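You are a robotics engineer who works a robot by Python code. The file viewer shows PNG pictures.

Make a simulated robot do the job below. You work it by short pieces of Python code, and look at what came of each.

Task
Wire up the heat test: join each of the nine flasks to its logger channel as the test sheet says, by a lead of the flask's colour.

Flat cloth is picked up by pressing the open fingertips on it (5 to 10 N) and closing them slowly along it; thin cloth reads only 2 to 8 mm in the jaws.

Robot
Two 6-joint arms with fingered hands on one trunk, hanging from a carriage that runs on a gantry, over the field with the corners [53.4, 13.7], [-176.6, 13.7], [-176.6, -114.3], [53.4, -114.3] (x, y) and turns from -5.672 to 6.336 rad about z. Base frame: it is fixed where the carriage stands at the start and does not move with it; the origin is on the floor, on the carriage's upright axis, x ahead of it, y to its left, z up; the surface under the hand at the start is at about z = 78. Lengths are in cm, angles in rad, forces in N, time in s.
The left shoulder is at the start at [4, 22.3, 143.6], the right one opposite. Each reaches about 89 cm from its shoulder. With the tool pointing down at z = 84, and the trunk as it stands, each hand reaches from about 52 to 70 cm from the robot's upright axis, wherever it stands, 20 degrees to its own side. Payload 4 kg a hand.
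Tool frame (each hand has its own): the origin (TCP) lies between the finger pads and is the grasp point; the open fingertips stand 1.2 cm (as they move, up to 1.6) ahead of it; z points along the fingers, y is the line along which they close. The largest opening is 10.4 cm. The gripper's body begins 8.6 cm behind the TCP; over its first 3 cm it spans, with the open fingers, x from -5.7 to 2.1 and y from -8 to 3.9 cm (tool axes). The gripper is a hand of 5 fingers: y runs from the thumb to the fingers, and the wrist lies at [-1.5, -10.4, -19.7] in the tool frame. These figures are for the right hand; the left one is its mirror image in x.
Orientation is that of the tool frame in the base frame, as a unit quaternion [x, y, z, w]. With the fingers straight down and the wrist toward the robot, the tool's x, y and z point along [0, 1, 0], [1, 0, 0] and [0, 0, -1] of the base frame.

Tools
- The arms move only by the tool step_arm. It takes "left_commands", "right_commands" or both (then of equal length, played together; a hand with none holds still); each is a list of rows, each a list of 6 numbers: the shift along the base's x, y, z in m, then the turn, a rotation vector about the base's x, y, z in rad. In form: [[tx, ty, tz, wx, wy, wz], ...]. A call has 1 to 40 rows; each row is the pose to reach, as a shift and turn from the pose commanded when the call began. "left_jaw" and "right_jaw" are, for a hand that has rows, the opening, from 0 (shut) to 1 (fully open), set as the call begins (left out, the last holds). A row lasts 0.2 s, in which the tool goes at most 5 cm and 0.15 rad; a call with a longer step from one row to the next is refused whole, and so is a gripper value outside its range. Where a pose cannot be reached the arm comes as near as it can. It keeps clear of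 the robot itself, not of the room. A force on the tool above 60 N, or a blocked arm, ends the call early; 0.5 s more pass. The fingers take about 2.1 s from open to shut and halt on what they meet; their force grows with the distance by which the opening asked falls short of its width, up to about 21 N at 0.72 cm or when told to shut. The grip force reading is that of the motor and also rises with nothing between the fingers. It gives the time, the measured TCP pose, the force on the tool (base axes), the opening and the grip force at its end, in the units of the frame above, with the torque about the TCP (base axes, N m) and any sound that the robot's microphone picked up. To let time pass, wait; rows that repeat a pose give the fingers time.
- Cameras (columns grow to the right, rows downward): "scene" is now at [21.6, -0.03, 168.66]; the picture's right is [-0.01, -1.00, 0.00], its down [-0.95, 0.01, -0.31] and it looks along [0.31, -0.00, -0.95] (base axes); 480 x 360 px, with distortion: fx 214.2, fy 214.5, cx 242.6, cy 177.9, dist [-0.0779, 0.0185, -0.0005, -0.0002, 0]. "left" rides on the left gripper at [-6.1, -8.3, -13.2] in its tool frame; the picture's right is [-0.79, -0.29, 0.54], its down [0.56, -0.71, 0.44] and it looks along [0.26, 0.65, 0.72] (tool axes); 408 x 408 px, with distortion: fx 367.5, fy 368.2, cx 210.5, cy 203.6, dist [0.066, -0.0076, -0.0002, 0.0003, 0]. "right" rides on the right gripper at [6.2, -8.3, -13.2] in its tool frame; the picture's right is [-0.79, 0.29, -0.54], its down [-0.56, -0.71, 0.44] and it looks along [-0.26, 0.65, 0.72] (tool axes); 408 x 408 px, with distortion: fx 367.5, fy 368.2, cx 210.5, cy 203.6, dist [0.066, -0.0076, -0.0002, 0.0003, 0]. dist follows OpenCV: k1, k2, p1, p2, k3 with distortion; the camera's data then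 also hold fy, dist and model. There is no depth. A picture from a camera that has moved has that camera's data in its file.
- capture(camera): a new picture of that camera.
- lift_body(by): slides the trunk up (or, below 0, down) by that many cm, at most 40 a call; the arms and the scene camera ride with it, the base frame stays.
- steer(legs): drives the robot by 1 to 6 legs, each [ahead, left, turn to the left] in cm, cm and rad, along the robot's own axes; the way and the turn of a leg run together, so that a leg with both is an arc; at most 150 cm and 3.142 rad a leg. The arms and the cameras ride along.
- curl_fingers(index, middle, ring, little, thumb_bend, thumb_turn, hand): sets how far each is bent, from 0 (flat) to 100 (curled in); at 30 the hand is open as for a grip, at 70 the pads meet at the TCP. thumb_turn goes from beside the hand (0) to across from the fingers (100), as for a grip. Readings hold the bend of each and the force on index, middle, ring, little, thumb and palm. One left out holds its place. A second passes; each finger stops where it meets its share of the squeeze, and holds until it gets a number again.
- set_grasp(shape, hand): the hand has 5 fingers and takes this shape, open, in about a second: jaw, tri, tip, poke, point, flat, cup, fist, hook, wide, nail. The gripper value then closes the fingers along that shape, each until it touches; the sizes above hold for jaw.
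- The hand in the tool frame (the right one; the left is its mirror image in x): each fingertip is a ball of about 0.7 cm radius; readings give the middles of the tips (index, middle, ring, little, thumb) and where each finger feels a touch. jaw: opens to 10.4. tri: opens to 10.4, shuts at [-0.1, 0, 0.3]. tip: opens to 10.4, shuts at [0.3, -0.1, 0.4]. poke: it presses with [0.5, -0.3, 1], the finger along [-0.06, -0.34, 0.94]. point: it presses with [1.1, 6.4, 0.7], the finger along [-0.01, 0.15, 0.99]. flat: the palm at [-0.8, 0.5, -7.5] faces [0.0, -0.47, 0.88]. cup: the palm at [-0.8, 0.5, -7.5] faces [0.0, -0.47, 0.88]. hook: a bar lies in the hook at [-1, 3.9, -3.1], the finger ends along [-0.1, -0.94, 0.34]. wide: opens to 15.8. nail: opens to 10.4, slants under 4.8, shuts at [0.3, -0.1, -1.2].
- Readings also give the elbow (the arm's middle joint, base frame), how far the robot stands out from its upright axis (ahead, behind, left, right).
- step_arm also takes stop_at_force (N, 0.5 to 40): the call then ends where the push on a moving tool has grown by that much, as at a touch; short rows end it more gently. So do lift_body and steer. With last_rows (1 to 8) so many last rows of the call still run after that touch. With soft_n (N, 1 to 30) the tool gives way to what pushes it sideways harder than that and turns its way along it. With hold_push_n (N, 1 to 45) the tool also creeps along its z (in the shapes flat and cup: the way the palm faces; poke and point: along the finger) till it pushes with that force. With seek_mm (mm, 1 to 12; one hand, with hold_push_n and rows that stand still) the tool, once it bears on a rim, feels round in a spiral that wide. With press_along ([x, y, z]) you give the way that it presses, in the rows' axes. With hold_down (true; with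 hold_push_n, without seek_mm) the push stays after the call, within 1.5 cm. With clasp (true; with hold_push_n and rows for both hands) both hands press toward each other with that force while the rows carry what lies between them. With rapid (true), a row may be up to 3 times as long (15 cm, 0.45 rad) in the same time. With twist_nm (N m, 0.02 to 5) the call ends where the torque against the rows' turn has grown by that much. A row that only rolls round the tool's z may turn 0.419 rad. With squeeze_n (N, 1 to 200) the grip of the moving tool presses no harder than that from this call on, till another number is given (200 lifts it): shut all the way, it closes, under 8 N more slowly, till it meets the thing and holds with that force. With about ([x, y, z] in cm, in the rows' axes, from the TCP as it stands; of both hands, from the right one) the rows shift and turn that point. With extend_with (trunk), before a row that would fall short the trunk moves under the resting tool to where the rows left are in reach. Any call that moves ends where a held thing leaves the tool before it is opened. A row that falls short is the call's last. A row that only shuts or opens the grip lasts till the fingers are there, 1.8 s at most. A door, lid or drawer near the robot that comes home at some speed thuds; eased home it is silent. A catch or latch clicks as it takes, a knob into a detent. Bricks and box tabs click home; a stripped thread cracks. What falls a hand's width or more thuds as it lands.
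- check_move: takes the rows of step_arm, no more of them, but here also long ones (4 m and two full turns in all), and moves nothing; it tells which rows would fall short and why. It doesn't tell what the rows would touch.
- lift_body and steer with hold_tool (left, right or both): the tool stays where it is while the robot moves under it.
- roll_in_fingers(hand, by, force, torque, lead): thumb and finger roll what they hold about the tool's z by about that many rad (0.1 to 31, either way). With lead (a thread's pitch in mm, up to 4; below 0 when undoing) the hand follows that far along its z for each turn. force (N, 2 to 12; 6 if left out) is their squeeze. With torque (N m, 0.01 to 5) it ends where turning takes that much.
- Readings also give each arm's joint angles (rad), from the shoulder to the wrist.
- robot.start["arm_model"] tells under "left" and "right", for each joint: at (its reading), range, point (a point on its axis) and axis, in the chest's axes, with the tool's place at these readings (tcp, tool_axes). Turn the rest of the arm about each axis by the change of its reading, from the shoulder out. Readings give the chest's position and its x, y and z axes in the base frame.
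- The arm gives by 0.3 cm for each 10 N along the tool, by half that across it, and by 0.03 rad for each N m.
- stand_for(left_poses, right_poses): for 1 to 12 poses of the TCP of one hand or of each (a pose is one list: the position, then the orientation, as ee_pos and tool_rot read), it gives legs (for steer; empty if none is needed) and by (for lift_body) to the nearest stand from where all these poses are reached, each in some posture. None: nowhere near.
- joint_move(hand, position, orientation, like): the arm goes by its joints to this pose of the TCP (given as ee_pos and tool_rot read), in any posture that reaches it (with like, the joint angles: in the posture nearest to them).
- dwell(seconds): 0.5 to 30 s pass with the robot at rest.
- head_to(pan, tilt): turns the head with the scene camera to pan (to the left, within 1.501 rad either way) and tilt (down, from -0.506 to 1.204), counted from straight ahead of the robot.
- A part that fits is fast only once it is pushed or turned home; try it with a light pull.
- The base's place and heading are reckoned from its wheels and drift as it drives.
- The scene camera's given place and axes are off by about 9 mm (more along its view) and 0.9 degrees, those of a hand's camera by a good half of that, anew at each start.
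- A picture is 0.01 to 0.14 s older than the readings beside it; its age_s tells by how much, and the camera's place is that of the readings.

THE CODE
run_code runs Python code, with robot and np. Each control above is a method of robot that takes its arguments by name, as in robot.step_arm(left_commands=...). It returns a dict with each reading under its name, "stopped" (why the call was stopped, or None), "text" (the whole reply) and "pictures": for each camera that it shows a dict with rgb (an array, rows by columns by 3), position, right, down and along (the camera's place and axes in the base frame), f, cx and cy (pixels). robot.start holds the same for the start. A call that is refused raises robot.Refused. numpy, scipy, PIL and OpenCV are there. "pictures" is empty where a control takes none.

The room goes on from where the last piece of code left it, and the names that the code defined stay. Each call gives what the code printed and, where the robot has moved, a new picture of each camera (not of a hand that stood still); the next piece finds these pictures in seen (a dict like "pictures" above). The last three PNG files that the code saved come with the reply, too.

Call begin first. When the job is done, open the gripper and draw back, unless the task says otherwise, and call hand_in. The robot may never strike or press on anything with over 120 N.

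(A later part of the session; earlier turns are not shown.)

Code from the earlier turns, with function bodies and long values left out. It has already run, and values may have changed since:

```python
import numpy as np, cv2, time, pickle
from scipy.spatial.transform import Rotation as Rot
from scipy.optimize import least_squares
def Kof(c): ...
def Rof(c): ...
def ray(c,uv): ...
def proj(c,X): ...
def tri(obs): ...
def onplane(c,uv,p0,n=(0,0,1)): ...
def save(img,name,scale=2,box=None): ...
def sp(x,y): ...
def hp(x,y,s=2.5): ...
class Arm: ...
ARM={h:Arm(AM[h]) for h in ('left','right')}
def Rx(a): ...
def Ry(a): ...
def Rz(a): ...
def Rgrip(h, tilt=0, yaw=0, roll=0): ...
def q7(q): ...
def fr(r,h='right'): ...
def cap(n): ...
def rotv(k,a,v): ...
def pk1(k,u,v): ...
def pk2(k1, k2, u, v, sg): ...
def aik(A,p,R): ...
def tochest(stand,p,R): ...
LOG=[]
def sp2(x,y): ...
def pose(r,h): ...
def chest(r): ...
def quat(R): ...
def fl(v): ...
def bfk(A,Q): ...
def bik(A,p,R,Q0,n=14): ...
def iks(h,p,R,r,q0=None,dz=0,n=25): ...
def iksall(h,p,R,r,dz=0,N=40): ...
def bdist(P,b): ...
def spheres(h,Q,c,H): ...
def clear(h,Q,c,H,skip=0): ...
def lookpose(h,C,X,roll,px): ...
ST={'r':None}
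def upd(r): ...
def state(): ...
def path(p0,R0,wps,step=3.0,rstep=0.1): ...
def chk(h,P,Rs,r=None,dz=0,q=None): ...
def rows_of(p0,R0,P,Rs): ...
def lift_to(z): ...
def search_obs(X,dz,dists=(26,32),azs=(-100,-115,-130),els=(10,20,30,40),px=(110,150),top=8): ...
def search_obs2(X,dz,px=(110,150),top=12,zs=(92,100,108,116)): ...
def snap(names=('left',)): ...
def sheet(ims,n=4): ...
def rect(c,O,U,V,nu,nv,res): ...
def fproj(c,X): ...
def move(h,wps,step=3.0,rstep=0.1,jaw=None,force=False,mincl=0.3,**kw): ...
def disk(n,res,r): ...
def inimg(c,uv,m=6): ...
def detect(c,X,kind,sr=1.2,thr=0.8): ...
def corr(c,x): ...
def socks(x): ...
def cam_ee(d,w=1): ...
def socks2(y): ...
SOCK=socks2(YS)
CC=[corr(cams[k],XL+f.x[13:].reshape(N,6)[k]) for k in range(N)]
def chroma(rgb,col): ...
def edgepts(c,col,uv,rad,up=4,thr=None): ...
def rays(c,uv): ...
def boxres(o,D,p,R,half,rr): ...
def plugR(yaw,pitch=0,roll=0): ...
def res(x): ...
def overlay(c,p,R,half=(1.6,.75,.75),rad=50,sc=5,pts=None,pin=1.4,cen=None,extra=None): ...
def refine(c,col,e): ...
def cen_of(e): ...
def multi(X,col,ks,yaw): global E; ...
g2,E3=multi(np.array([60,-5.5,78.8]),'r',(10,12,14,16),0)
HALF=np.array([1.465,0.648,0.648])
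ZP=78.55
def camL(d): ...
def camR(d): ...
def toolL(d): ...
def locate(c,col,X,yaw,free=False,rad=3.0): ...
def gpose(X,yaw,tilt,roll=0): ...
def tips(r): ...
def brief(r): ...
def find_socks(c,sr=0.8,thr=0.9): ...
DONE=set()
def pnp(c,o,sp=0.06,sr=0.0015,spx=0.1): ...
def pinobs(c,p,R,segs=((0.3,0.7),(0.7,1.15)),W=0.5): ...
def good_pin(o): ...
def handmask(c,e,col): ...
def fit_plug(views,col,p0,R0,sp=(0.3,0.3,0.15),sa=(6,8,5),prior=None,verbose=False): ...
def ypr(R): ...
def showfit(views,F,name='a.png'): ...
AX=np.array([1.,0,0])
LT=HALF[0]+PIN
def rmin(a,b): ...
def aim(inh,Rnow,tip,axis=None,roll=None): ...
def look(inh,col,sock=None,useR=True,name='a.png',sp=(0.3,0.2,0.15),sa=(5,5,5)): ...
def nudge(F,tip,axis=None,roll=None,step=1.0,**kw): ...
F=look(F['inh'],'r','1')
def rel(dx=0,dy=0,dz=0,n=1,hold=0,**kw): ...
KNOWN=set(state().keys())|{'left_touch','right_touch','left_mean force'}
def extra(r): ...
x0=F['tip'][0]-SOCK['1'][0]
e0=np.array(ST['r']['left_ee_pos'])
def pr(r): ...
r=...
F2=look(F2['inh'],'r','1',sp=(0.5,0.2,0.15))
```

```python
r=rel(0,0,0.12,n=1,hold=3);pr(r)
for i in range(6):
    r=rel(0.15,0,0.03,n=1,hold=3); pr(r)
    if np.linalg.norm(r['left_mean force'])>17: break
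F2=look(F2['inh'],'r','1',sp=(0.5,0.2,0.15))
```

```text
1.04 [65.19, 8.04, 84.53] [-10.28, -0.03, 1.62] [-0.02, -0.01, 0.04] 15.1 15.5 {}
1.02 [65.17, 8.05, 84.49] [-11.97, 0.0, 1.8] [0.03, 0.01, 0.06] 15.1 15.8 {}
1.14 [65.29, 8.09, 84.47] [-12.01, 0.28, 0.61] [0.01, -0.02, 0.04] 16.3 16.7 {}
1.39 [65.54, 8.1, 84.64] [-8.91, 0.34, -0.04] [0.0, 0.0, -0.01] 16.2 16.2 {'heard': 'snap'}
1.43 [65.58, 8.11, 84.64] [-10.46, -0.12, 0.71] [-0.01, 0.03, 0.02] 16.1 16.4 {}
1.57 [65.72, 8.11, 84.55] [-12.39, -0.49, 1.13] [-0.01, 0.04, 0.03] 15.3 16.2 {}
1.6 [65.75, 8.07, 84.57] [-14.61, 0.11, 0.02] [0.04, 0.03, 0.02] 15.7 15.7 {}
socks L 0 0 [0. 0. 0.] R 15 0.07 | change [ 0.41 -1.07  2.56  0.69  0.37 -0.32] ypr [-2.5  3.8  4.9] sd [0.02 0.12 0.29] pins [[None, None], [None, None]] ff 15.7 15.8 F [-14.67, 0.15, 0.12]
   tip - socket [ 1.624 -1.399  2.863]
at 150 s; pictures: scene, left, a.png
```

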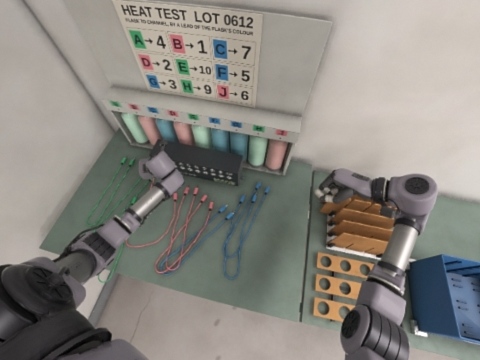

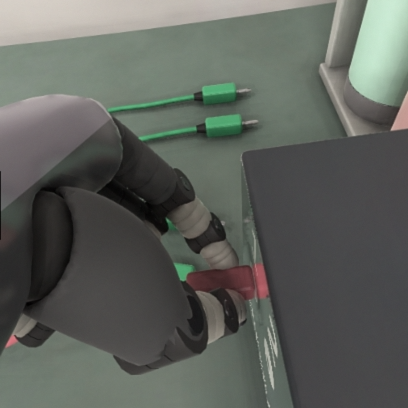

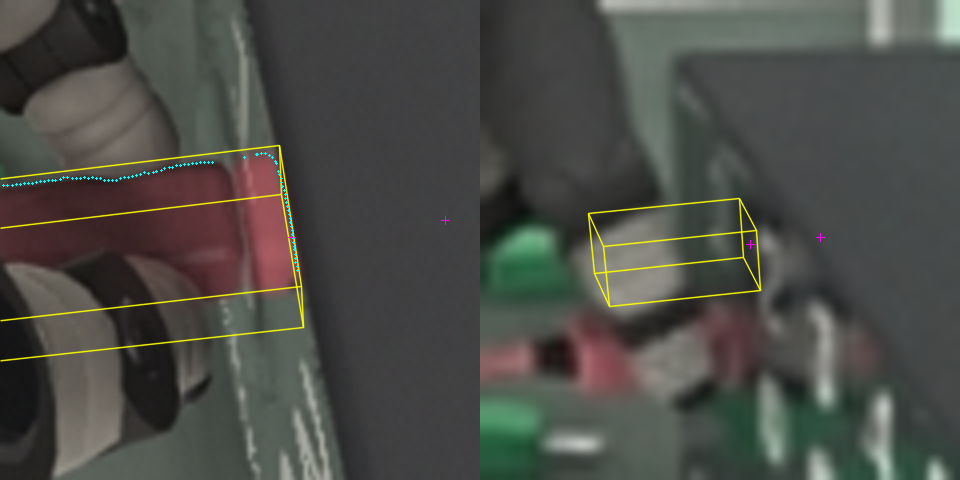

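```python
for i in range(10):
    r=rel(-0.25 if r['left_mean force'][0]<-5 else -0.12,0,0,n=1,hold=3); pr(r)
    if r['left_mean force'][0]>1.5: break
r=rel(0.1,0,0,n=1,hold=2); pr(r)
r=rel(0,0,0,n=1,hold=3,left_jaw=0.22); pr(r); print(r['left_width'])
r=rel(-0.5,0,3,n=4); r=rel(-5,-3,3,n=4)
d=snap(('left','right','scene'))
save(np.hstack([d['left']['rgb'],d['right']['rgb']]),'a.png',2)
```

```text
1.55 [65.7, 8.08, 84.58] [-11.53, -0.47, -1.1] [0.02, 0.0, 0.01] 15.2 15.4 {}
1.53 [65.68, 8.04, 84.59] [-7.78, -0.44, -1.07] [-0.02, 0.02, 0.03] 15.1 15.7 {}
1.42 [65.57, 8.02, 84.54] [-3.63, 0.65, -2.43] [0.0, 0.02, 0.01] 15.0 14.5 {}
1.39 [65.54, 8.11, 84.67] [-2.47, 1.34, -3.28] [0.02, 0.05, -0.01] 15.1 13.6 {}
1.37 [65.52, 8.11, 84.72] [-0.2, 1.15, -4.82] [0.01, 0.05, 0.0] 14.3 13.4 {}
1.34 [65.49, 8.11, 84.72] [1.45, 1.35, -4.22] [0.04, 0.07, 0.01] 14.5 13.3 {}
1.43 [65.58, 8.01, 84.72] [2.44, 1.16, -3.68] [0.04, 0.06, -0.03] 14.4 13.1 {}
1.46 [65.61, 8.03, 84.71] [1.74, 0.8, -3.59] [-0.01, 0.06, 0.02] 14.3 13.5 {}
1.39 [65.54, 8.08, 84.82] [0.31, 0.52, -0.8] [0.0, -0.02, -0.02] 0.1 0.0 {}
2.35
at 162 s; pictures: scene, left, a.png
```

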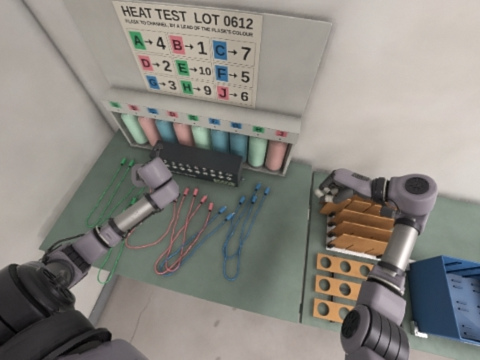

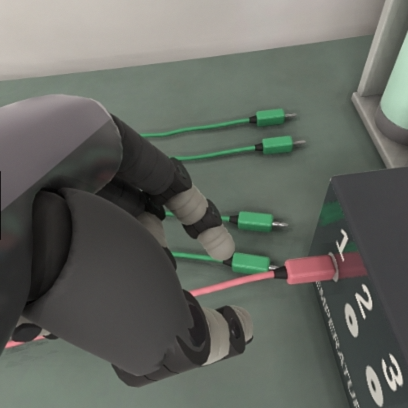

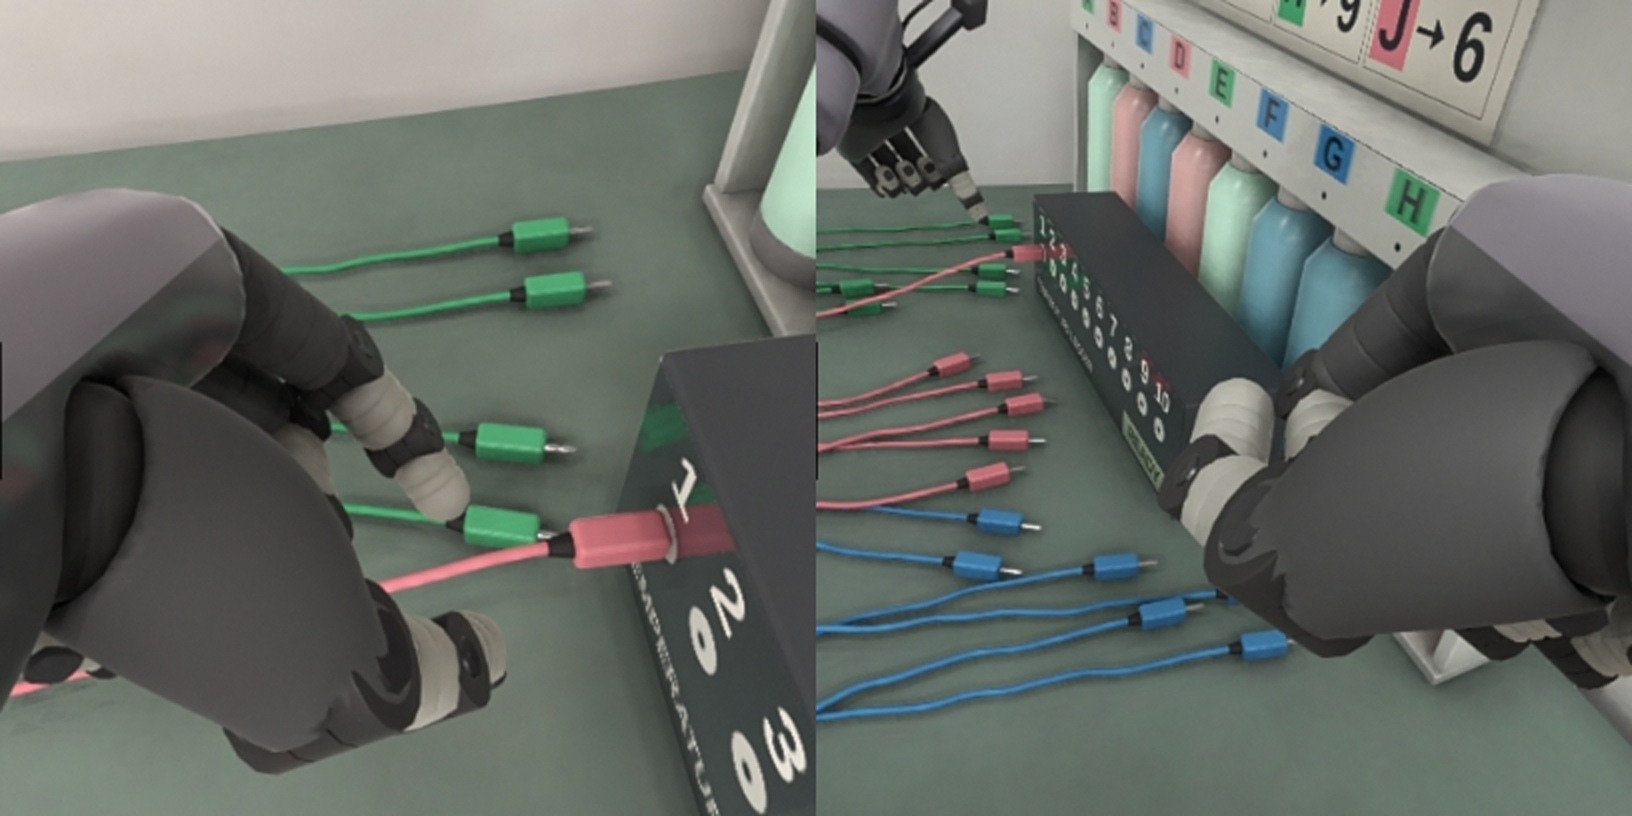

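```python
DONE.add('1')
lib=r'''
def rel(dx=0,dy=0,dz=0,n=1,hold=0,**kw):
    rows=[[dx/100*i/n,dy/100*i/n,dz/100*i/n,0,0,0] for i in range(1,n+1)]; rows+= [rows[-1]]*hold
    return upd(robot.step_arm(left_commands=[fl(x) for x in rows],**kw))
XS=np.zeros(6)
def topview(c,z=78.2,res=0.1,x=(20,85),y=(-60,46),grid=True):
    nu=int((y[1]-y[0])/res);nv=int((x[1]-x[0])/res)
    a=rect(c,((x[0]+x[1])/2,(y[0]+y[1])/2,z),(0,-1,0),(-1,0,0),nu,nv,res)
    if grid:
        for gx in range(int(np.ceil(x[0]/10))*10,int(x[1])+1,10):
            for gy in range(int(np.ceil(y[0]/10))*10,int(y[1])+1,10):
                cv2.drawMarker(a,(int((y[1]-gy)/res),int((x[1]-gx)/res)),(255,255,0),cv2.MARKER_CROSS,7,1)
            cv2.putText(a,str(gx),(2,int((x[1]-gx)/res)),0,0.45,(255,255,0),1)
        for gy in range(int(np.ceil(y[0]/10))*10,int(y[1])+1,10): cv2.putText(a,str(gy),(int((y[1]-gy)/res)-8,nv-4),0,0.45,(255,255,0),1)
    return a
def hover(X,yaw,tilt=30,h=5.5,**kw):
    X=np.array([X[0],X[1],ZP],float)
    return move('left',gpose(X+Rz(yaw)@[-3.4,-1.5,h],yaw,tilt),**kw)
def find(col,X,yaw,name='a.png',z=ZP):
    d=snap(('left',)); c=camL(d); pl=locate(c,col,(X[0],X[1],z),yaw)
    print('plug',np.round(pl['p'],2),round(pl['yaw'],1),'inliers',round(pl['inl'],2))
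    if name: save(overlay(c,pl['p'],pl['R'],HALF,rad=100,sc=2,pts=pl['e']),name,1)
    return pl
def grab(pl,tilt=30,back=0.35,jaw=0.25,up=5,dyaw=0,name='a.png'):
    col=pl['col']; Xg=pl['p']-back*pl['R'][:,0]; yaw=pl['yaw']+dyaw
    if abs(ST['r']['left_width']-jaw*10.4)>0.3: rel(hold=4,left_jaw=jaw)
    p1,R1=gpose(Xg+[0,0,3.0],yaw,tilt); move('left',(p1,R1),step=1.5)
    d=snap(('left',)); p,R=toolL(d); pm,Rm_=pose(ST['r'],'left')
    r=move('left',[(pm+p1-p+[0,0,-1.2],R1@R.T@Rm_),(pm+p1-p+[0,0,-2.95],R1@R.T@Rm_)],step=0.25,stop_at_force=3,mincl=-1.5)
    z=tips(r)[:,2]; print('tips z',np.round(z,2))
    if z.mean()>79.2: raise RuntimeError('stopped high')
    r=rel(0,0,-0.12 if r['stopped'] else 0,hold=2)
    r=rel(hold=6,left_jaw=0,squeeze_n=15); brief(r)
    d=snap(('left',)); cT=camL(d); pT,RT=toolL(d)
    F0=fit_plug([(cT,1,1)],col,pl['p'],pl['R'],sp=(0.4,0.4,0.03),sa=(2,1,8))
    inh=(RT.T@(F0['p']-pT),RT.T@F0['R']); print('on table',np.round(F0['p'],2),np.round(ypr(F0['R']),1),'in hand',inh[0],inh[1][:,0])
    rel(0,0,1.5,n=3); r=rel(0,0,up-1.5,n=max(1,int(up/1.2))); brief(r)
    if r['left_width']<0.4: raise RuntimeError('lost')
    F=look(inh,col,useR=False,name=name,sp=(0.2,0.1,0.06),sa=(3,3,4))
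    return F
def put(F,X,yaw,jaw=0.25,over=None):
    a=Rz(yaw)@[1,0,0]; tip=np.array([X[0],X[1],ZP])+a*LT; p,R=pose(ST['r'],'left')
    p1,R1=aim(F['inh'],R,tip,a,roll=None); y=R1@F['inh'][1][:,1]
    move('left',(p1+[0,0,2.0],R1),step=1.5)
    r=move('left',(p1+[0,0,-0.1],R1),step=0.25,stop_at_force=2.5,mincl=-1.5); print('tips z',tips(r)[:,2])
    rel(hold=5,left_jaw=jaw); rel(0,0,3,n=4)
def push(depth0,fmax=18,verbose=True):
    """press the aligned plug home; depth0 = tip x - face x now"""
    e0=ST['r']['left_ee_pos'][0]; r=rel(-0.15-depth0,n=3,hold=1); snapd=False; log=[]; Fm=np.zeros(3); cmd=-0.15
    for i in range(24):
        fx=-Fm[0]; dx=0.3 if (i>1 and not snapd) else 0.2
        dz=np.clip(0.06*(Fm[2]-0.05*fx),-0.12,0.15)+(0.04 if 1.5<fx<10 else 0); dy=np.clip(0.06*Fm[1],-0.1,0.1)
        if fx<2.5: dy=dz=0
        r=rel(dx,dy,dz,hold=3); cmd+=dx; Fm=np.array(r['left_mean force']); dep=depth0+r['left_ee_pos'][0]-e0
        log.append(f"{dep:.2f}:{Fm[0]:.1f},{Fm[1]:.1f},{Fm[2]:.1f}"+(' '+str(r['heard']) if 'heard' in r else ''))
        if 'snap' in str(r.get('heard','')): snapd=True
        if r['stopped']: log.append(r['stopped']);break
        if snapd and -Fm[0]>12.5: break
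        if not snapd and -Fm[0]>4.5 and cmd+0.08*Fm[0]<0.05: log.append('MISSED?');break
        if -Fm[0]>fmax or dep>2.3: break
    print(' | '.join(log)); return snapd
def unload(pull=2.0,target=None):
    r=rel(hold=2); log=[]
    for i in range(14):
        Fm=np.array(r['left_mean force'])
        if Fm[0]>pull: break
        dx=-np.clip(0.05*(pull+0.8-Fm[0]),0.1,0.35)
        r=rel(dx,np.clip(0.06*Fm[1],-0.1,0.1),np.clip(0.06*Fm[2]+(0.25*dx if Fm[0]<-2 else 0),-0.2,0.1),hold=3)
        log.append(f"{r['left_ee_pos'][0]:.2f}:"+','.join(f'{v:.1f}' for v in r['left_mean force'])+(' '+str(r['heard']) if 'heard' in r else ''))
    print(' | '.join(log)); ok=r['left_mean force'][0]>pull
    if ok: r=rel(0.07*r['left_mean force'][0]+0.05,hold=2)
    return ok
def release(jaw=0.19):
    r=rel(hold=4,left_jaw=jaw); r=rel(-0.3,0,2.5,n=5); r=rel(-1,0,2.5,n=3); return r
'''
open('lib13.py','w').write(lib); exec(lib)
# scene camera mount from the sockets seen in the map
move('left',gpose((62,20,95),0,25))
r=upd(robot.head_to(pan=0.95,tilt=1.15))
d=snap(('left','right','scene'))
save(topview(d['scene']),'a.png',1)
print(r['left_joint angles'])
```

```text
Traceback (most recent call last):
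  File "code47", line 80, in <module>
    move('left',gpose((62,20,95),0,25))
    ~~~~^^^^^^^^^^^^^^^^^^^^^^^^^^^^^^^
RuntimeError: path check: margin [ 0.33  0.35  0.26  0.09 -9.   -9.  ] clear [10.1 10.5 11.1 11.4 11.1 10.5] other [39.3 41.8 44.5 47.5 49.2 47.9]
at 162 s; pictures: none, as the robot has not moved
```

```python
lib=r'''
qA=[0.0,0.3,1.7,-0.5,-1.4,2.3]
def score_stands(poses,G):
    """G: (n,4) x,y,z,heading"""
    Pp=np.array([p for p,_ in poses],float);Rs=np.array([R for _,R in poses]); n,m=len(G),len(poses)
    Hs=Rot.from_euler('z',G[:,3:4]).as_matrix()
    pp=np.einsum('nmi,nij->nmj',Pp[None]-G[:,None,:3],Hs).reshape(-1,3); RR=np.einsum('nji,mjk->nmik',Hs,Rs).reshape(-1,3,3)
    Q,M=bik(ARM['left'],pp,RR,qA,14)
    M=np.minimum(M,np.minimum(1.25-Q[:,1],Q[:,2]-0.5)); M=np.minimum(M,-Q[:,4]-0.45)
    return M.reshape(n,m),Q.reshape(n,m,6)
def plan_stand(poses,good=0.22,hd=None,zs=(-8,-4,0,4,8,12),xs=(-8,-4,0,4,8),show=3):
    r=ST['r'];c,H=chest(r);h0=np.arctan2(H[1,0],H[0,0]); now=np.r_[c,h0]
    M,_=score_stands(poses,now[None]); print('here',np.round(M[0],2))
    G=np.array([(4+x,y,134+z,h) for x in xs for y in np.arange(-66,-3,4) for z in zs for h in (hd or (h0,))],float)
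    M,Q=score_stands(poses,G); sc=np.minimum(M.min(1),0.4)-0.002*np.abs(G[:,:3]-now[:3]).sum(1)-0.05*np.abs(G[:,3]-h0)
    o=np.argsort(-sc)[:show]
    for i in o: print(np.round(G[i],2),np.round(M[i],2))
    return G[o[0]]
def goto_stand(g,hold=None):
    r=ST['r'];c,H=chest(r);h0=np.arctan2(H[1,0],H[0,0]); dv=H.T@(np.array(g[:3])-c); legs=[]
    if np.hypot(*dv[:2])>1: legs.append([float(dv[0]),float(dv[1]),0.0])
    if abs(g[3]-h0)>0.02: legs.append([0.0,0.0,float(g[3]-h0)])
    kw={'hold_tool':hold} if hold else {}
    if dv[2]>1: r=upd(robot.lift_body(by=float(dv[2]),**kw))
    if legs: r=upd(robot.steer(legs=legs,**kw))
    if r['stopped']: print('STOPPED',r['stopped'])
    if dv[2]<-1: r=upd(robot.lift_body(by=float(dv[2]),**kw))
    if r['stopped']: print('STOPPED',r['stopped'])
    print('stand',r['chest position'],r['robot x, y, heading'][2],'hand',r['left_ee_pos']); return r
SOCK0={k:v.copy() for k,v in SOCK.items()} if 'SOCK0' not in globals() else SOCK0
WOFF=np.zeros(3) if 'WOFF' not in globals() else WOFF
def wsock(w):
    R=Rz(np.degrees(w[2])); c0=np.array([70,-7.3,0]); return {k:c0+R@(v-c0)+[w[0],w[1],0] for k,v in SOCK0.items()}
def register(ds,sr=1.2,sp=(1,1,0.02)):
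    global SOCK,WOFF,AX
    V=[]
    for d in ds:
        for h in ('left','right'):
            if h in d:
                c=camL(d) if h=='left' else camR(d); o=find_socks(c,sr,0.88 if h=='left' else 0.8)
                if o: V.append((c,o,np.r_[[0.04]*3,[0.001]*3]*(1 if h=='left' else 2)))
    def res(x):
        S=wsock(x[:3]); out=[(x[:3]-WOFF)/sp]
        for i,(c,o,sg) in enumerate(V):
            e=x[3+6*i:9+6*i]; out+=[e/sg,((fproj(corr(c,e),np.array([S[n] for n,_ in o]))-np.array([u for _,u in o]))/0.1).ravel()]
        return np.concatenate(out)
    g=least_squares(res,np.r_[WOFF,np.zeros(6*len(V))],x_scale='jac',loss='soft_l1',f_scale=2)
    sd=np.sqrt(np.diag(np.linalg.inv(g.jac.T@g.jac)))[:3]
    WOFF=g.x[:3].copy(); SOCK=wsock(WOFF); AX=Rz(np.degrees(WOFF[2]))@[1,0,0]
    print('registered',np.round(WOFF,4),'sd',np.round(sd,4),'n',[len(o) for _,o,_ in V],'max res',round(float(np.abs(g.fun).max()),1))
'''
open('lib14.py','w').write(lib); exec(lib)
r=upd(robot.head_to(pan=0.95,tilt=1.15))
d=snap(('left','right','scene'))
save(topview(d['scene']),'a.png',1)
g=plan_stand([gpose((56,-1,79),10,30),gpose((58,21.5,79),0,30),gpose((58,21.5,86),0,30),gpose((50,10,79),0,30),gpose((47,9,84),0,30),gpose((66,-2,84.4),0,30),gpose((58,35,79),0,30),gpose((58,40,84),0,30)])
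```

```text
here [ 0.36  0.31  0.1   0.26  0.18  0.48  0.26 -9.  ]
[  0.   -30.   134.    -0.42] [0.38 0.42 0.32 0.35 0.31 0.45 0.3  0.28]
[ -4.   -26.   134.    -0.42] [0.31 0.51 0.49 0.44 0.44 0.38 0.29 0.35]
[  0.   -26.   134.    -0.42] [0.29 0.43 0.37 0.4  0.42 0.36 0.42 0.27]
at 164 s; pictures: scene, a.png
```

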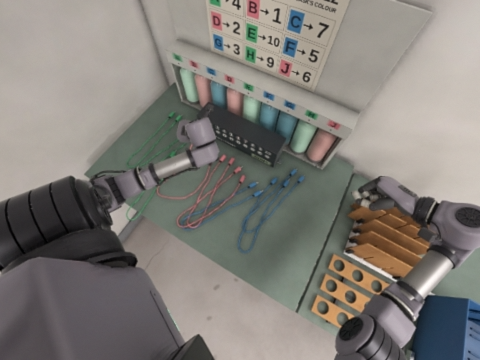

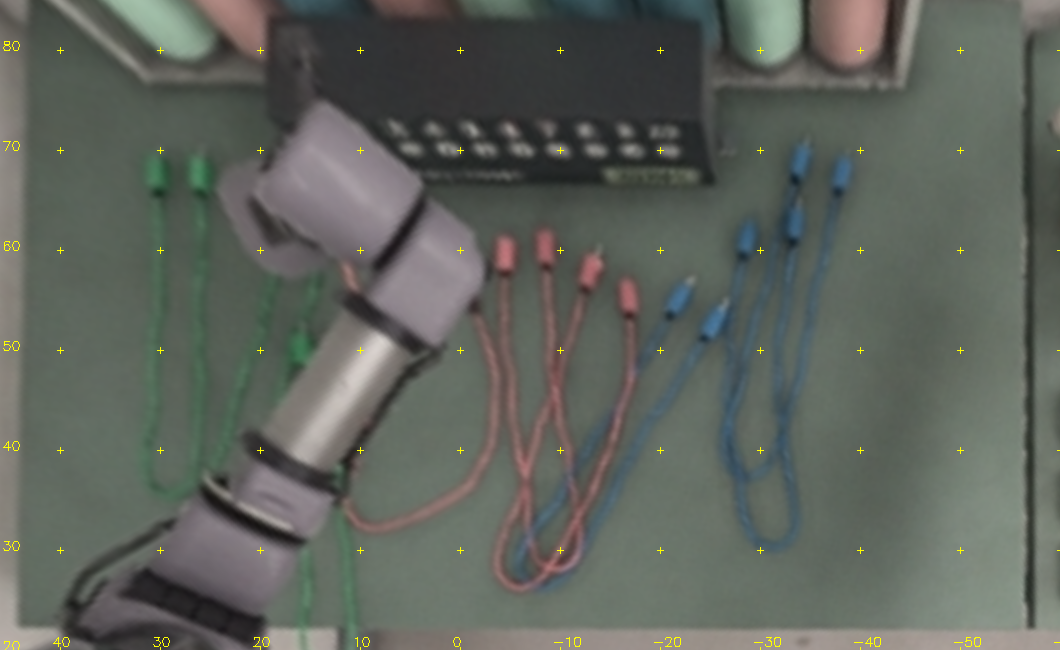

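```python
goto_stand(np.r_[0,-28,134,np.arctan2(-0.4108,0.9117)])
move('left',gpose((56,-8,90),-5,45)); d1=snap(('left','right'))
register([d1])
hover((56.5,-0.5),15)
pl=find('r',(56.5,-0.5),20)
```

```text
stand [0.01, -27.96, 134.06] -0.419 hand [56.02, 9.06, 90.96]
registered [-0.019 -0.009 -0.001] sd [0.045 0.043 0.001] n [5, 13] max res 1.4
plug [56.31 -2.   78.55] 19.7 inliers 0.98
at 170 s; pictures: scene, right, left, a.png
```

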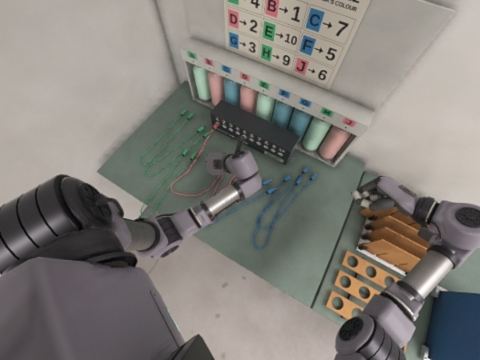

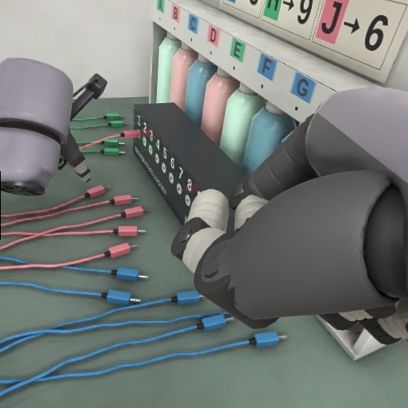

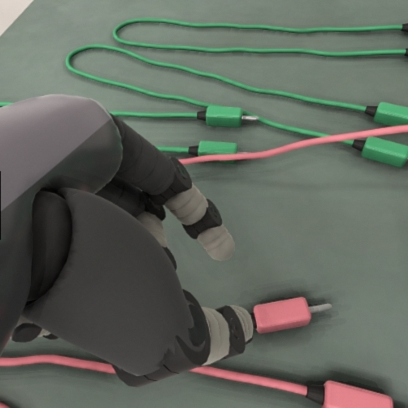

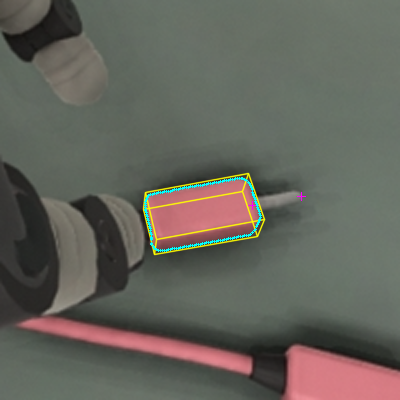

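```python
F=grab(pl,jaw=0.22,up=8)
```

```text
STOPPED stopped in row 13 (left hand): the force on the tool changed by as much as was asked; the commanded pose now lies on the row's line, as far along as the tool got
tips z [78.96 78.93]
t 177.3 stop None ee [55.59, -2.34, 79.14] F [0.53, -0.48, 2.88] w 0.93 ff [13.8, 0.0, 0.1, 0.0, 16.6, 0.1] tips [-0.57, 0.9, 0.44] [0.1, -1.23, 0.32] {}
on table [56.43 -2.33 78.87] [15.8 -0.3  5.2] in hand [-0.501 -0.327  0.634] [-0.821 -0.279  0.498]
t 180.4 stop None ee [55.59, -2.49, 87.02] F [0.5, -1.0, 0.0] w 1.05 ff [6.8, 0.0, 0.0, 0.0, 6.6, 0.0] tips [-0.61, 0.99, 0.49] [-0.12, -1.16, 0.26] {}
socks L 0 0 [0. 0. 0.] R 13 0.04 | change [ 0.08  0.04  0.03 -1.44 -1.3   4.05] ypr [19.7  1.3  3.8] sd [0.01 0.04 0.11] pins [[-0.01, 0.0]] ff 6.7 6.7 F [0.14, -0.02, 0.07]
at 181 s; pictures: scene, left, a.png
```

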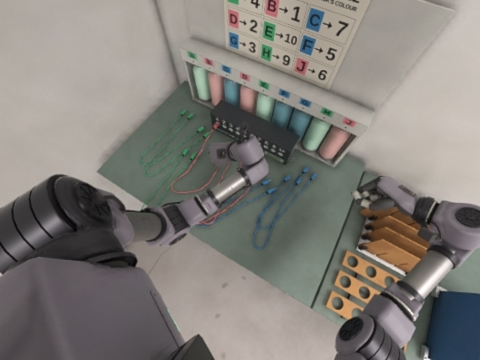

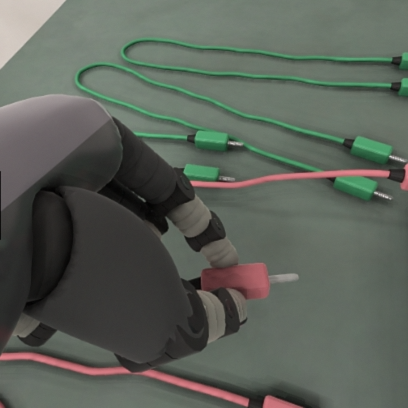

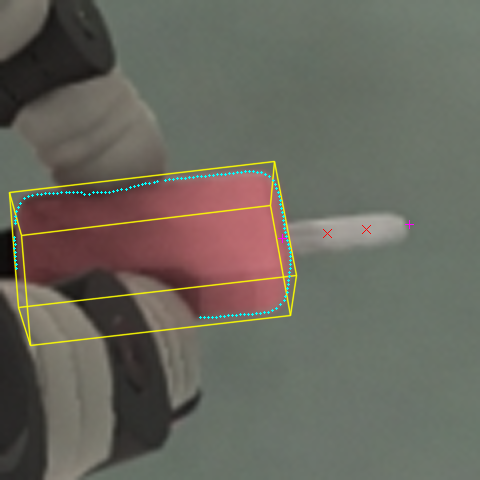

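```python
# close views of the first plug lying on the table (open fingers), plus the far views
near=[d for d in LOG if 'left' in d and abs(d['st']['left_ee_pos'][2]-79.1)<0.15 and d['st']['left_width']>2]
print(len(near)); cN=camL(near[0])
sets=[]
for X,yaw in (((55.414,2.696,ZP),-7.2),((54.889,-1.465,ZP),-7.2)):
    e=refine(cN,'r',edgepts(cN,'r',fproj(cN,X)[0],3*367/np.linalg.norm(cN['position']-X))); sets.append((X,yaw,[(cN,e)]))
sets.append((g2.x[:3],g2.x[3],[(CC[k],e) for k,e,_ in E3]))
def res(x):
    out=[]
    for i,(X,yaw,vs) in enumerate(sets):
        y=x[4+3*i:7+3*i]; P_=np.r_[y[:2],ZP]
        for c,e in vs:
            o,D=rays(c,e); px=np.linalg.norm(o-P_)/367; out.append((boxres(o,D,P_,plugR(y[2]),[x[0],x[1],x[1]],x[2])/px-x[3]))
    return np.concatenate(out)
gg=least_squares(res,np.r_[1.47,.65,.27,0,np.concatenate([[X[0],X[1],yaw] for X,yaw,_ in sets])],loss='cauchy',f_scale=0.3,x_scale='jac');print(gg.x,np.median(np.abs(gg.fun)))
for X,yaw,vs in sets[:2]:
    c,e=vs[0];o,D=rays(c,e)
    g_=least_squares(lambda x:boxres(o,D,np.r_[x[:2],ZP],plugR(x[2]),[x[3],x[4],x[4]],0.27),[X[0],X[1],yaw,1.47,.65],loss='cauchy',f_scale=0.02,x_scale='jac');print(g_.x)
```

```text
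1
[ 1.501  0.665  0.293 -0.166 55.381  2.667 -7.213 54.857 -1.501 -7.154 60.077 -5.631 -3.378] 0.09462505471544676
[55.381  2.667 -7.197  1.491  0.652]
[54.858 -1.495 -7.163  1.496  0.648]
at 181 s; pictures: none, as the robot has not moved
```

```python
src=open('lib11.py').read()
src=src.replace("out.append(boxres(o,D,p,R,HALF,RRAD)/(1.0*px+0.01))","out.append(rob((boxres(o,D,p,R,HALF,RRAD)+0.17*px)/(1.0*px+0.01),0.7 if it>1 else 2))")
src=src.replace("out.append([(p-o)@n/(0.15*px+0.008)])","out.append(rob(np.array([(p-o)@n/(0.15*px+0.008)]),2 if it>1 else 4))")
src=src.replace("loss='cauchy' if it>0 else 'soft_l1',f_scale=1.5 if it>0 else 1,","")
src=src.replace("DONE=set()","def rob(z,s): return np.sign(z)*s*np.sqrt(np.log1p((z/s)**2))")
open('lib11.py','w').write(src); exec(src)
HALF=np.array([1.5,0.665,0.665]);RRAD=0.29;PIN=1.38;LT=HALF[0]+PIN
src=open('lib12.py').read()
src=src.replace("F=fit_plug(V,col,pp,R@inh[1],sp=sp,sa=sa)","""ft=np.array(d['st']['left_fingertips']); mid=p+R@(ft[0]+ft[4])/2
    F=fit_plug(V,col,pp,R@inh[1],sp=sp,sa=sa,prior=lambda pc,Rc:np.array([((pc-mid)@Rc[:,1]+0.03)/0.1]))
    print('   plug from pinch',np.round(F['R'].T@(F['p']-mid),2))""")
open('lib12.py','w').write(src); exec(src)
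dT=LOG[-2];cT=camL(dT);pT,RT=toolL(dT)
F0=fit_plug([(cT,1,1)],'r',pl['p'],pl['R'],sp=(0.4,0.4,0.03),sa=(2,1,8)); print(F0['p'],ypr(F0['R']))
F=look((RT.T@(F0['p']-pT),RT.T@F0['R']),'r',useR=False,name=None)
move('left',[gpose((57,2,93),10,30),gpose((58,14,92),0,30),gpose((59,21.5,86),0,30)],step=1.5)
d=snap(('left','right','scene'))
save(topview(d['scene']),'a.png',1);save(d['right'],'b.png',2)
```

```text
[56.388 -2.191 78.557] [15.678 -0.231  1.865]
   plug from pinch [ 0.38 -0.05 -0.38]
socks L 0 0 [0. 0. 0.] R 13 0.04 | change [ 0.09  0.02  0.08 -0.08 -1.68  4.02] ypr [19.6  1.5  1.8] sd [0.01 0.05 0.13] pins [[-0.01, -0.0]] ff 6.7 6.7 F [-0.06, -0.37, -0.63]
at 187 s; pictures: scene, left, a.png, b.png
```

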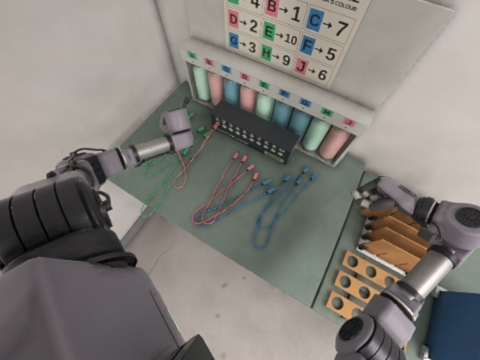

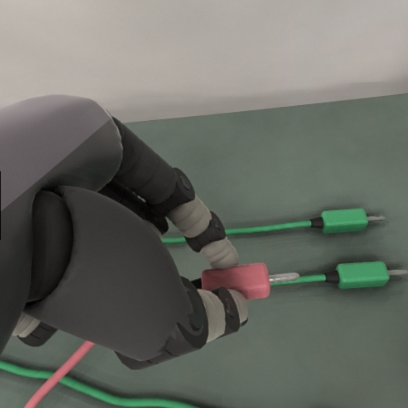

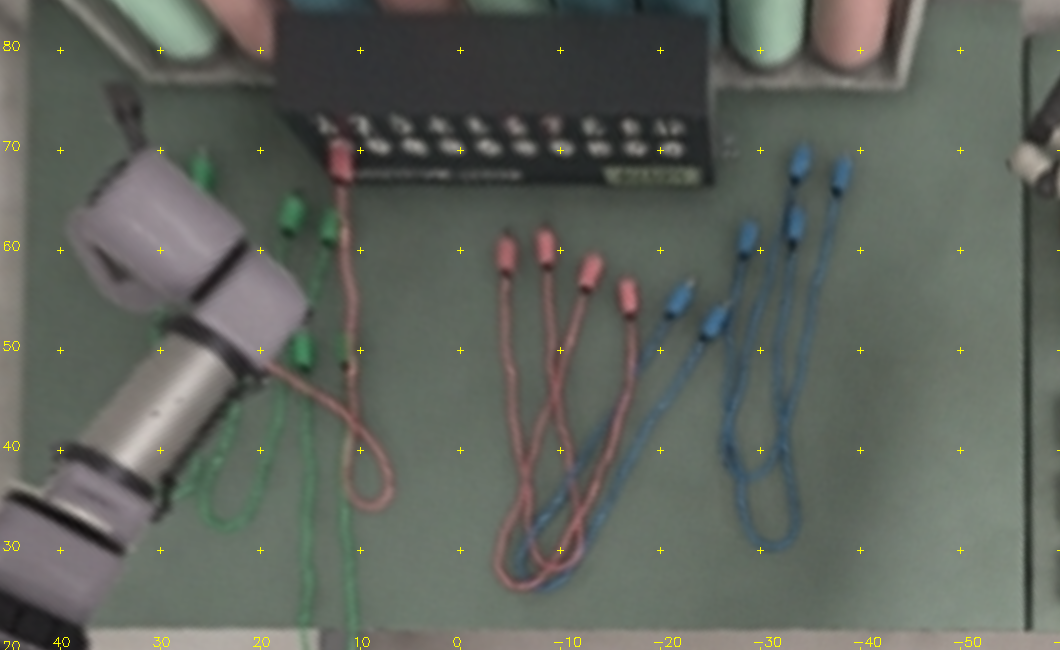

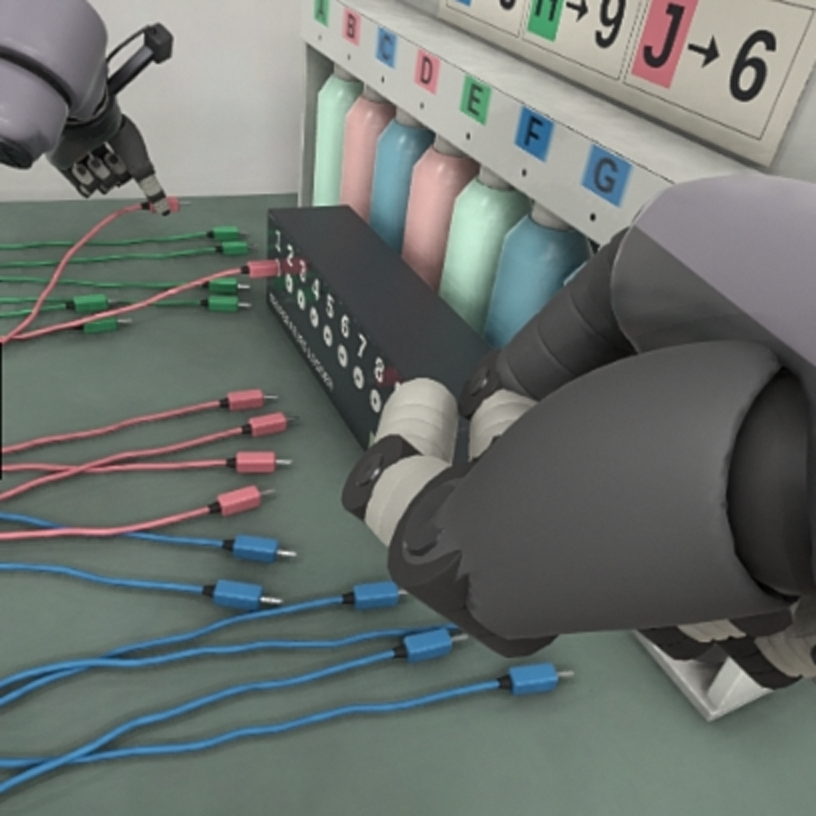

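```python
move('left',gpose((53,22.3,84),5,30),step=1.5)
F=look(F['inh'],'r',useR=False,name=None)
put(F,(53,22.6),5,jaw=0.22)
move('left',gpose((48,8,88),0,30),step=2)
d=snap(('left','right','scene'))
save(topview(camL(d),x=(35,72),y=(0,40),res=0.05),'a.png',1)
```

```text
plug from pinch [ 0.41 -0.08 -0.38]
socks L 0 0 [0. 0. 0.] R 13 0.04 | change [ 0.02 -0.02 -0.01  1.43 -0.49  0.95] ypr [5.9 1.8 3.3] sd [0.01 0.06 0.14] pins [[-0.07, 0.0]] ff 6.5 6.5 F [-0.17, -0.17, 0.02]
STOPPED stopped in row 9 (left hand): the force on the tool changed by as much as was asked; the commanded pose now lies on the row's line, as far along as the tool got
tips z [78.863 78.883]
at 199 s; pictures: scene, left, a.png
```

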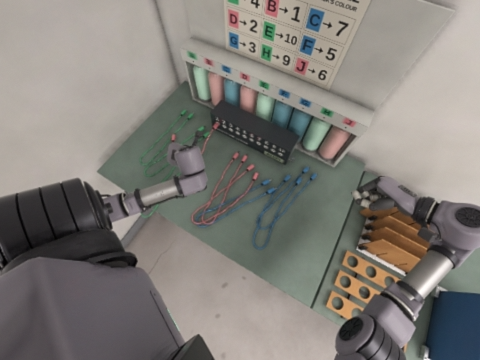

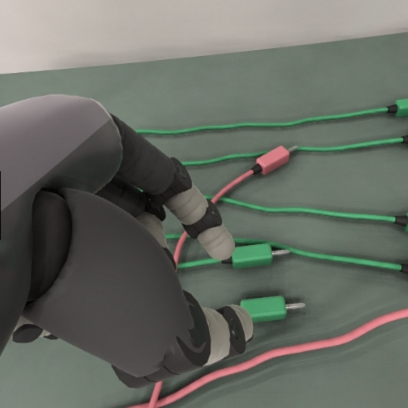

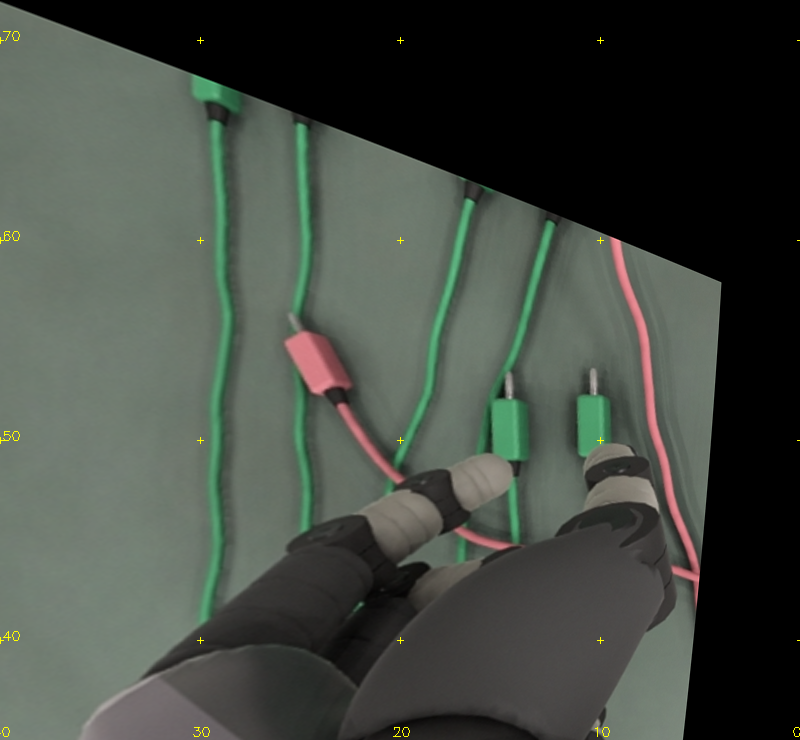

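```python
hover((50.7,10.3),0)
pl=find('g',(50.7,10.3),0,name='b.png')
F=grab(pl,jaw=0.22,up=4)
```

```text
plug [50.64 10.07 78.55] 1.0 inliers 0.89
STOPPED stopped in row 12 (left hand): the force on the tool changed by as much as was asked; the commanded pose now lies on the row's line, as far along as the tool got
tips z [78.94 78.94]
t 207.1 stop None ee [50.14, 10.18, 79.11] F [0.27, -1.12, 3.86] w 0.74 ff [14.1, 0.0, 0.0, 0.0, 18.4, 0.0] tips [-0.6, 0.76, 0.46] [0.1, -1.21, 0.29] {}
on table [50.57 10.06 78.53] [-5.7 -0.3  1.7] in hand [-0.009 -0.126  0.733] [-0.803 -0.328  0.498]
t 209.8 stop None ee [50.02, 10.08, 82.84] F [0.0, 0.0, 0.3] w 0.91 ff [7.4, 0.1, 0.1, 0.0, 7.4, 0.0] tips [-0.67, 0.99, 0.42] [0.03, -1.26, 0.25] {}
   plug from pinch [-0.01 -0.02 -0.51]
socks L 0 0 [0. 0. 0.] R 13 0.04 | change [ 0.06  0.07 -0.01  2.37 -1.16  3.77] ypr [-2.   0.9  4. ] sd [0.01 0.05 0.11] pins [[-0.01, -0.0]] ff 7.4 7.2 F [0.27, 0.09, -0.03]
at 210 s; pictures: scene, left, b.png, a.png
```

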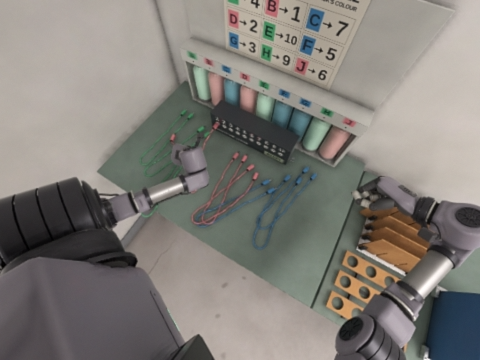

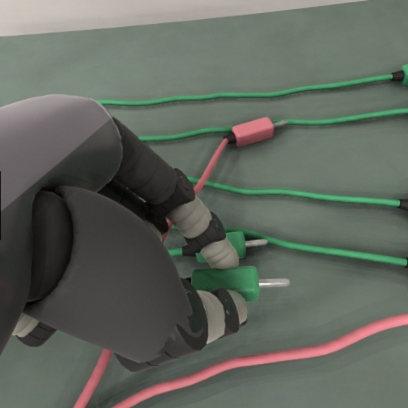

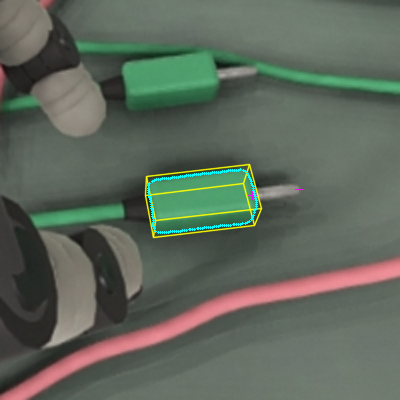

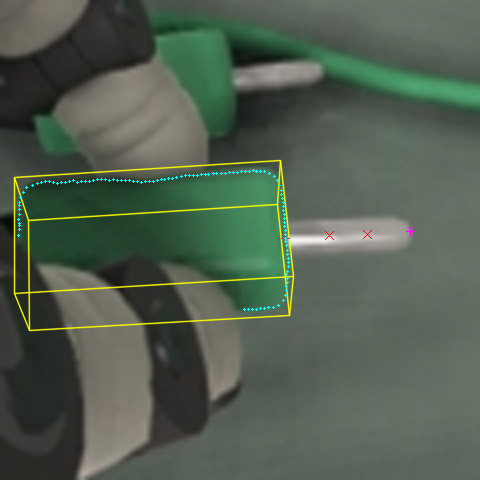

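```python
p,R=F['tool']
move('left',[gpose((58,12,85),0,30),gpose((61,10,88.5),0,30),gpose((61,0,88),0,30),aim(F['inh'],R,SOCK['4']-2.5*AX,roll=0)],step=1.5)
F=look(F['inh'],'g','4',name='b.png')
nudge(F,SOCK['4']-1.0*AX)
F=look(F['inh'],'g','4')
```

```text
plug from pinch [-0.09  0.01 -0.6 ]
socks L 4 0.03 [ 0.03 -0.06 -0.04] R 13 0.04 | change [ 0.09  0.02 -0.04 -0.14 -3.48  3.41] ypr [3.  3.9 3.5] sd [0.01 0.03 0.07] pins [[0.0, -0.0], [-0.01, None]] ff 7.3 7.1 F [-0.3, 0.4, 0.0]
   tip - socket [-2.423  0.114  0.274]
   plug from pinch [-0.04 -0.03 -0.47]
socks L 3 0.06 [-0.04 -0.    0.02] R 13 0.04 | change [-0.04 -0.02  0.05  2.43 -0.81 -2.39] ypr [-1.9  0.8  6. ] sd [0.01 0.02 0.05] pins [[-0.0, 0.01], [-0.03, 0.01]] ff 7.3 7.1 F [0.49, 0.23, -0.1]
   tip - socket [-1.082 -0.116  0.137]
at 217 s; pictures: scene, left, b.png, a.png
```

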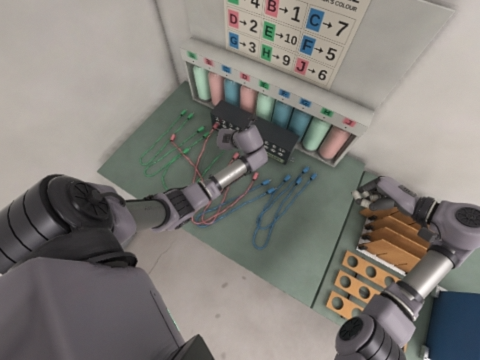

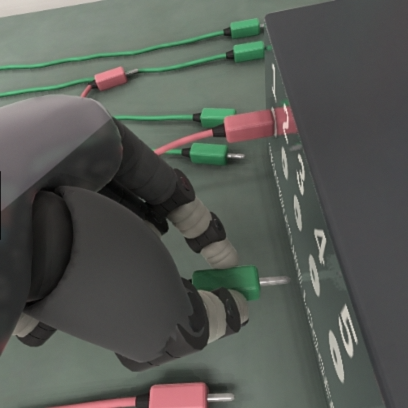

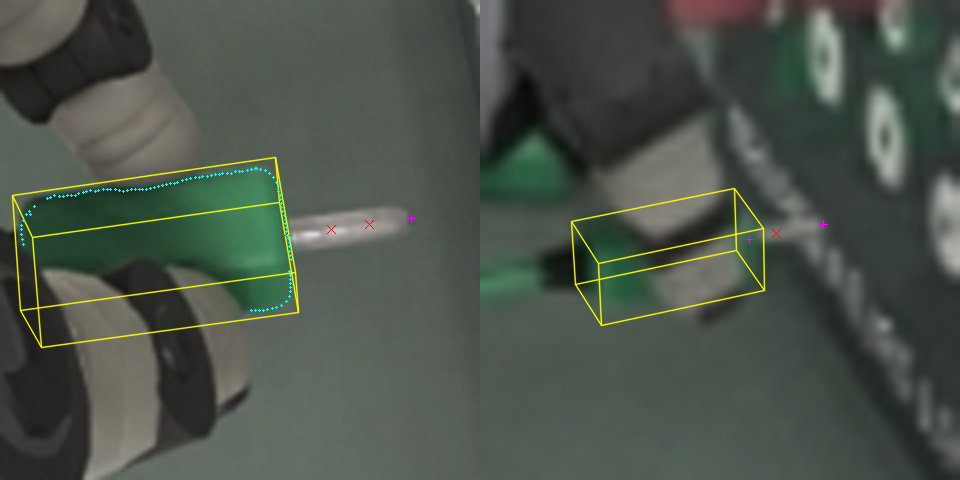

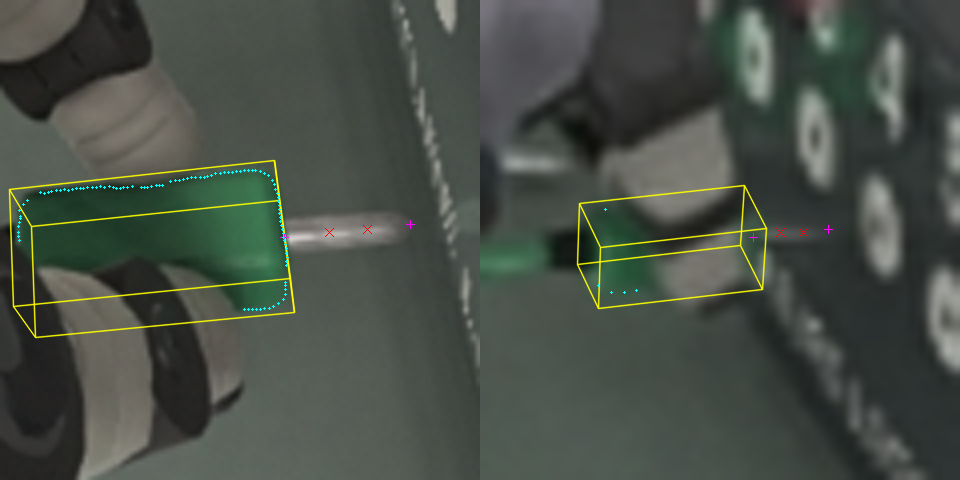

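```python
lib=r'''
def align(F,col,sock,off=0.9,tol=0.07,n=4,ang=2.5):
    for i in range(n):
        e=F['tip']-SOCK[sock]; a=np.degrees(np.arccos(F['R'][:,0]@AX))
        if np.hypot(e[1],e[2])<tol and a<ang+1 and e[0]>-1.4: break
        if a>ang: nudge(F,SOCK[sock]-off*AX)
        else: rel(*(SOCK[sock]-off*AX-F['tip']),n=2,hold=1)
        F=look(F['inh'],col,sock,sp=(0.2,0.12,0.1),sa=(3,3,4))
    return F
'''
open('lib15.py','w').write(lib); exec(lib)
F=align(F,'g','4')
e=F['tip']-SOCK['4']
if np.hypot(e[1],e[2])<0.1:
    ok=push(e[0]); print(ok)
```

```text
plug from pinch [-0.06 -0.06 -0.39]
socks L 3 0.03 [0.   0.02 0.03] R 13 0.04 | change [-0.01 -0.03  0.08  0.71 -0.98 -0.05] ypr [-2.4  1.7  7. ] sd [0.01 0.02 0.05] pins [[-0.01, 0.01], [-0.03, -0.01]] ff 7.2 7.1 F [0.09, -0.1, -0.45]
   tip - socket [-0.886 -0.003  0.009]
0.01:0.3,0.0,-0.3 | 0.31:0.0,0.2,-0.1 | 0.47:-2.3,0.5,0.3 | 0.70:-4.3,0.4,0.6 | 0.71:-6.8,-0.1,0.6 | 0.83:-8.0,-0.6,1.1 | 1.24:-11.9,-0.3,1.4 | 1.44:-11.7,-0.5,0.6 | 1.62:-12.6,0.2,1.0 snap
True
at 228 s; pictures: scene, left, a.png
```

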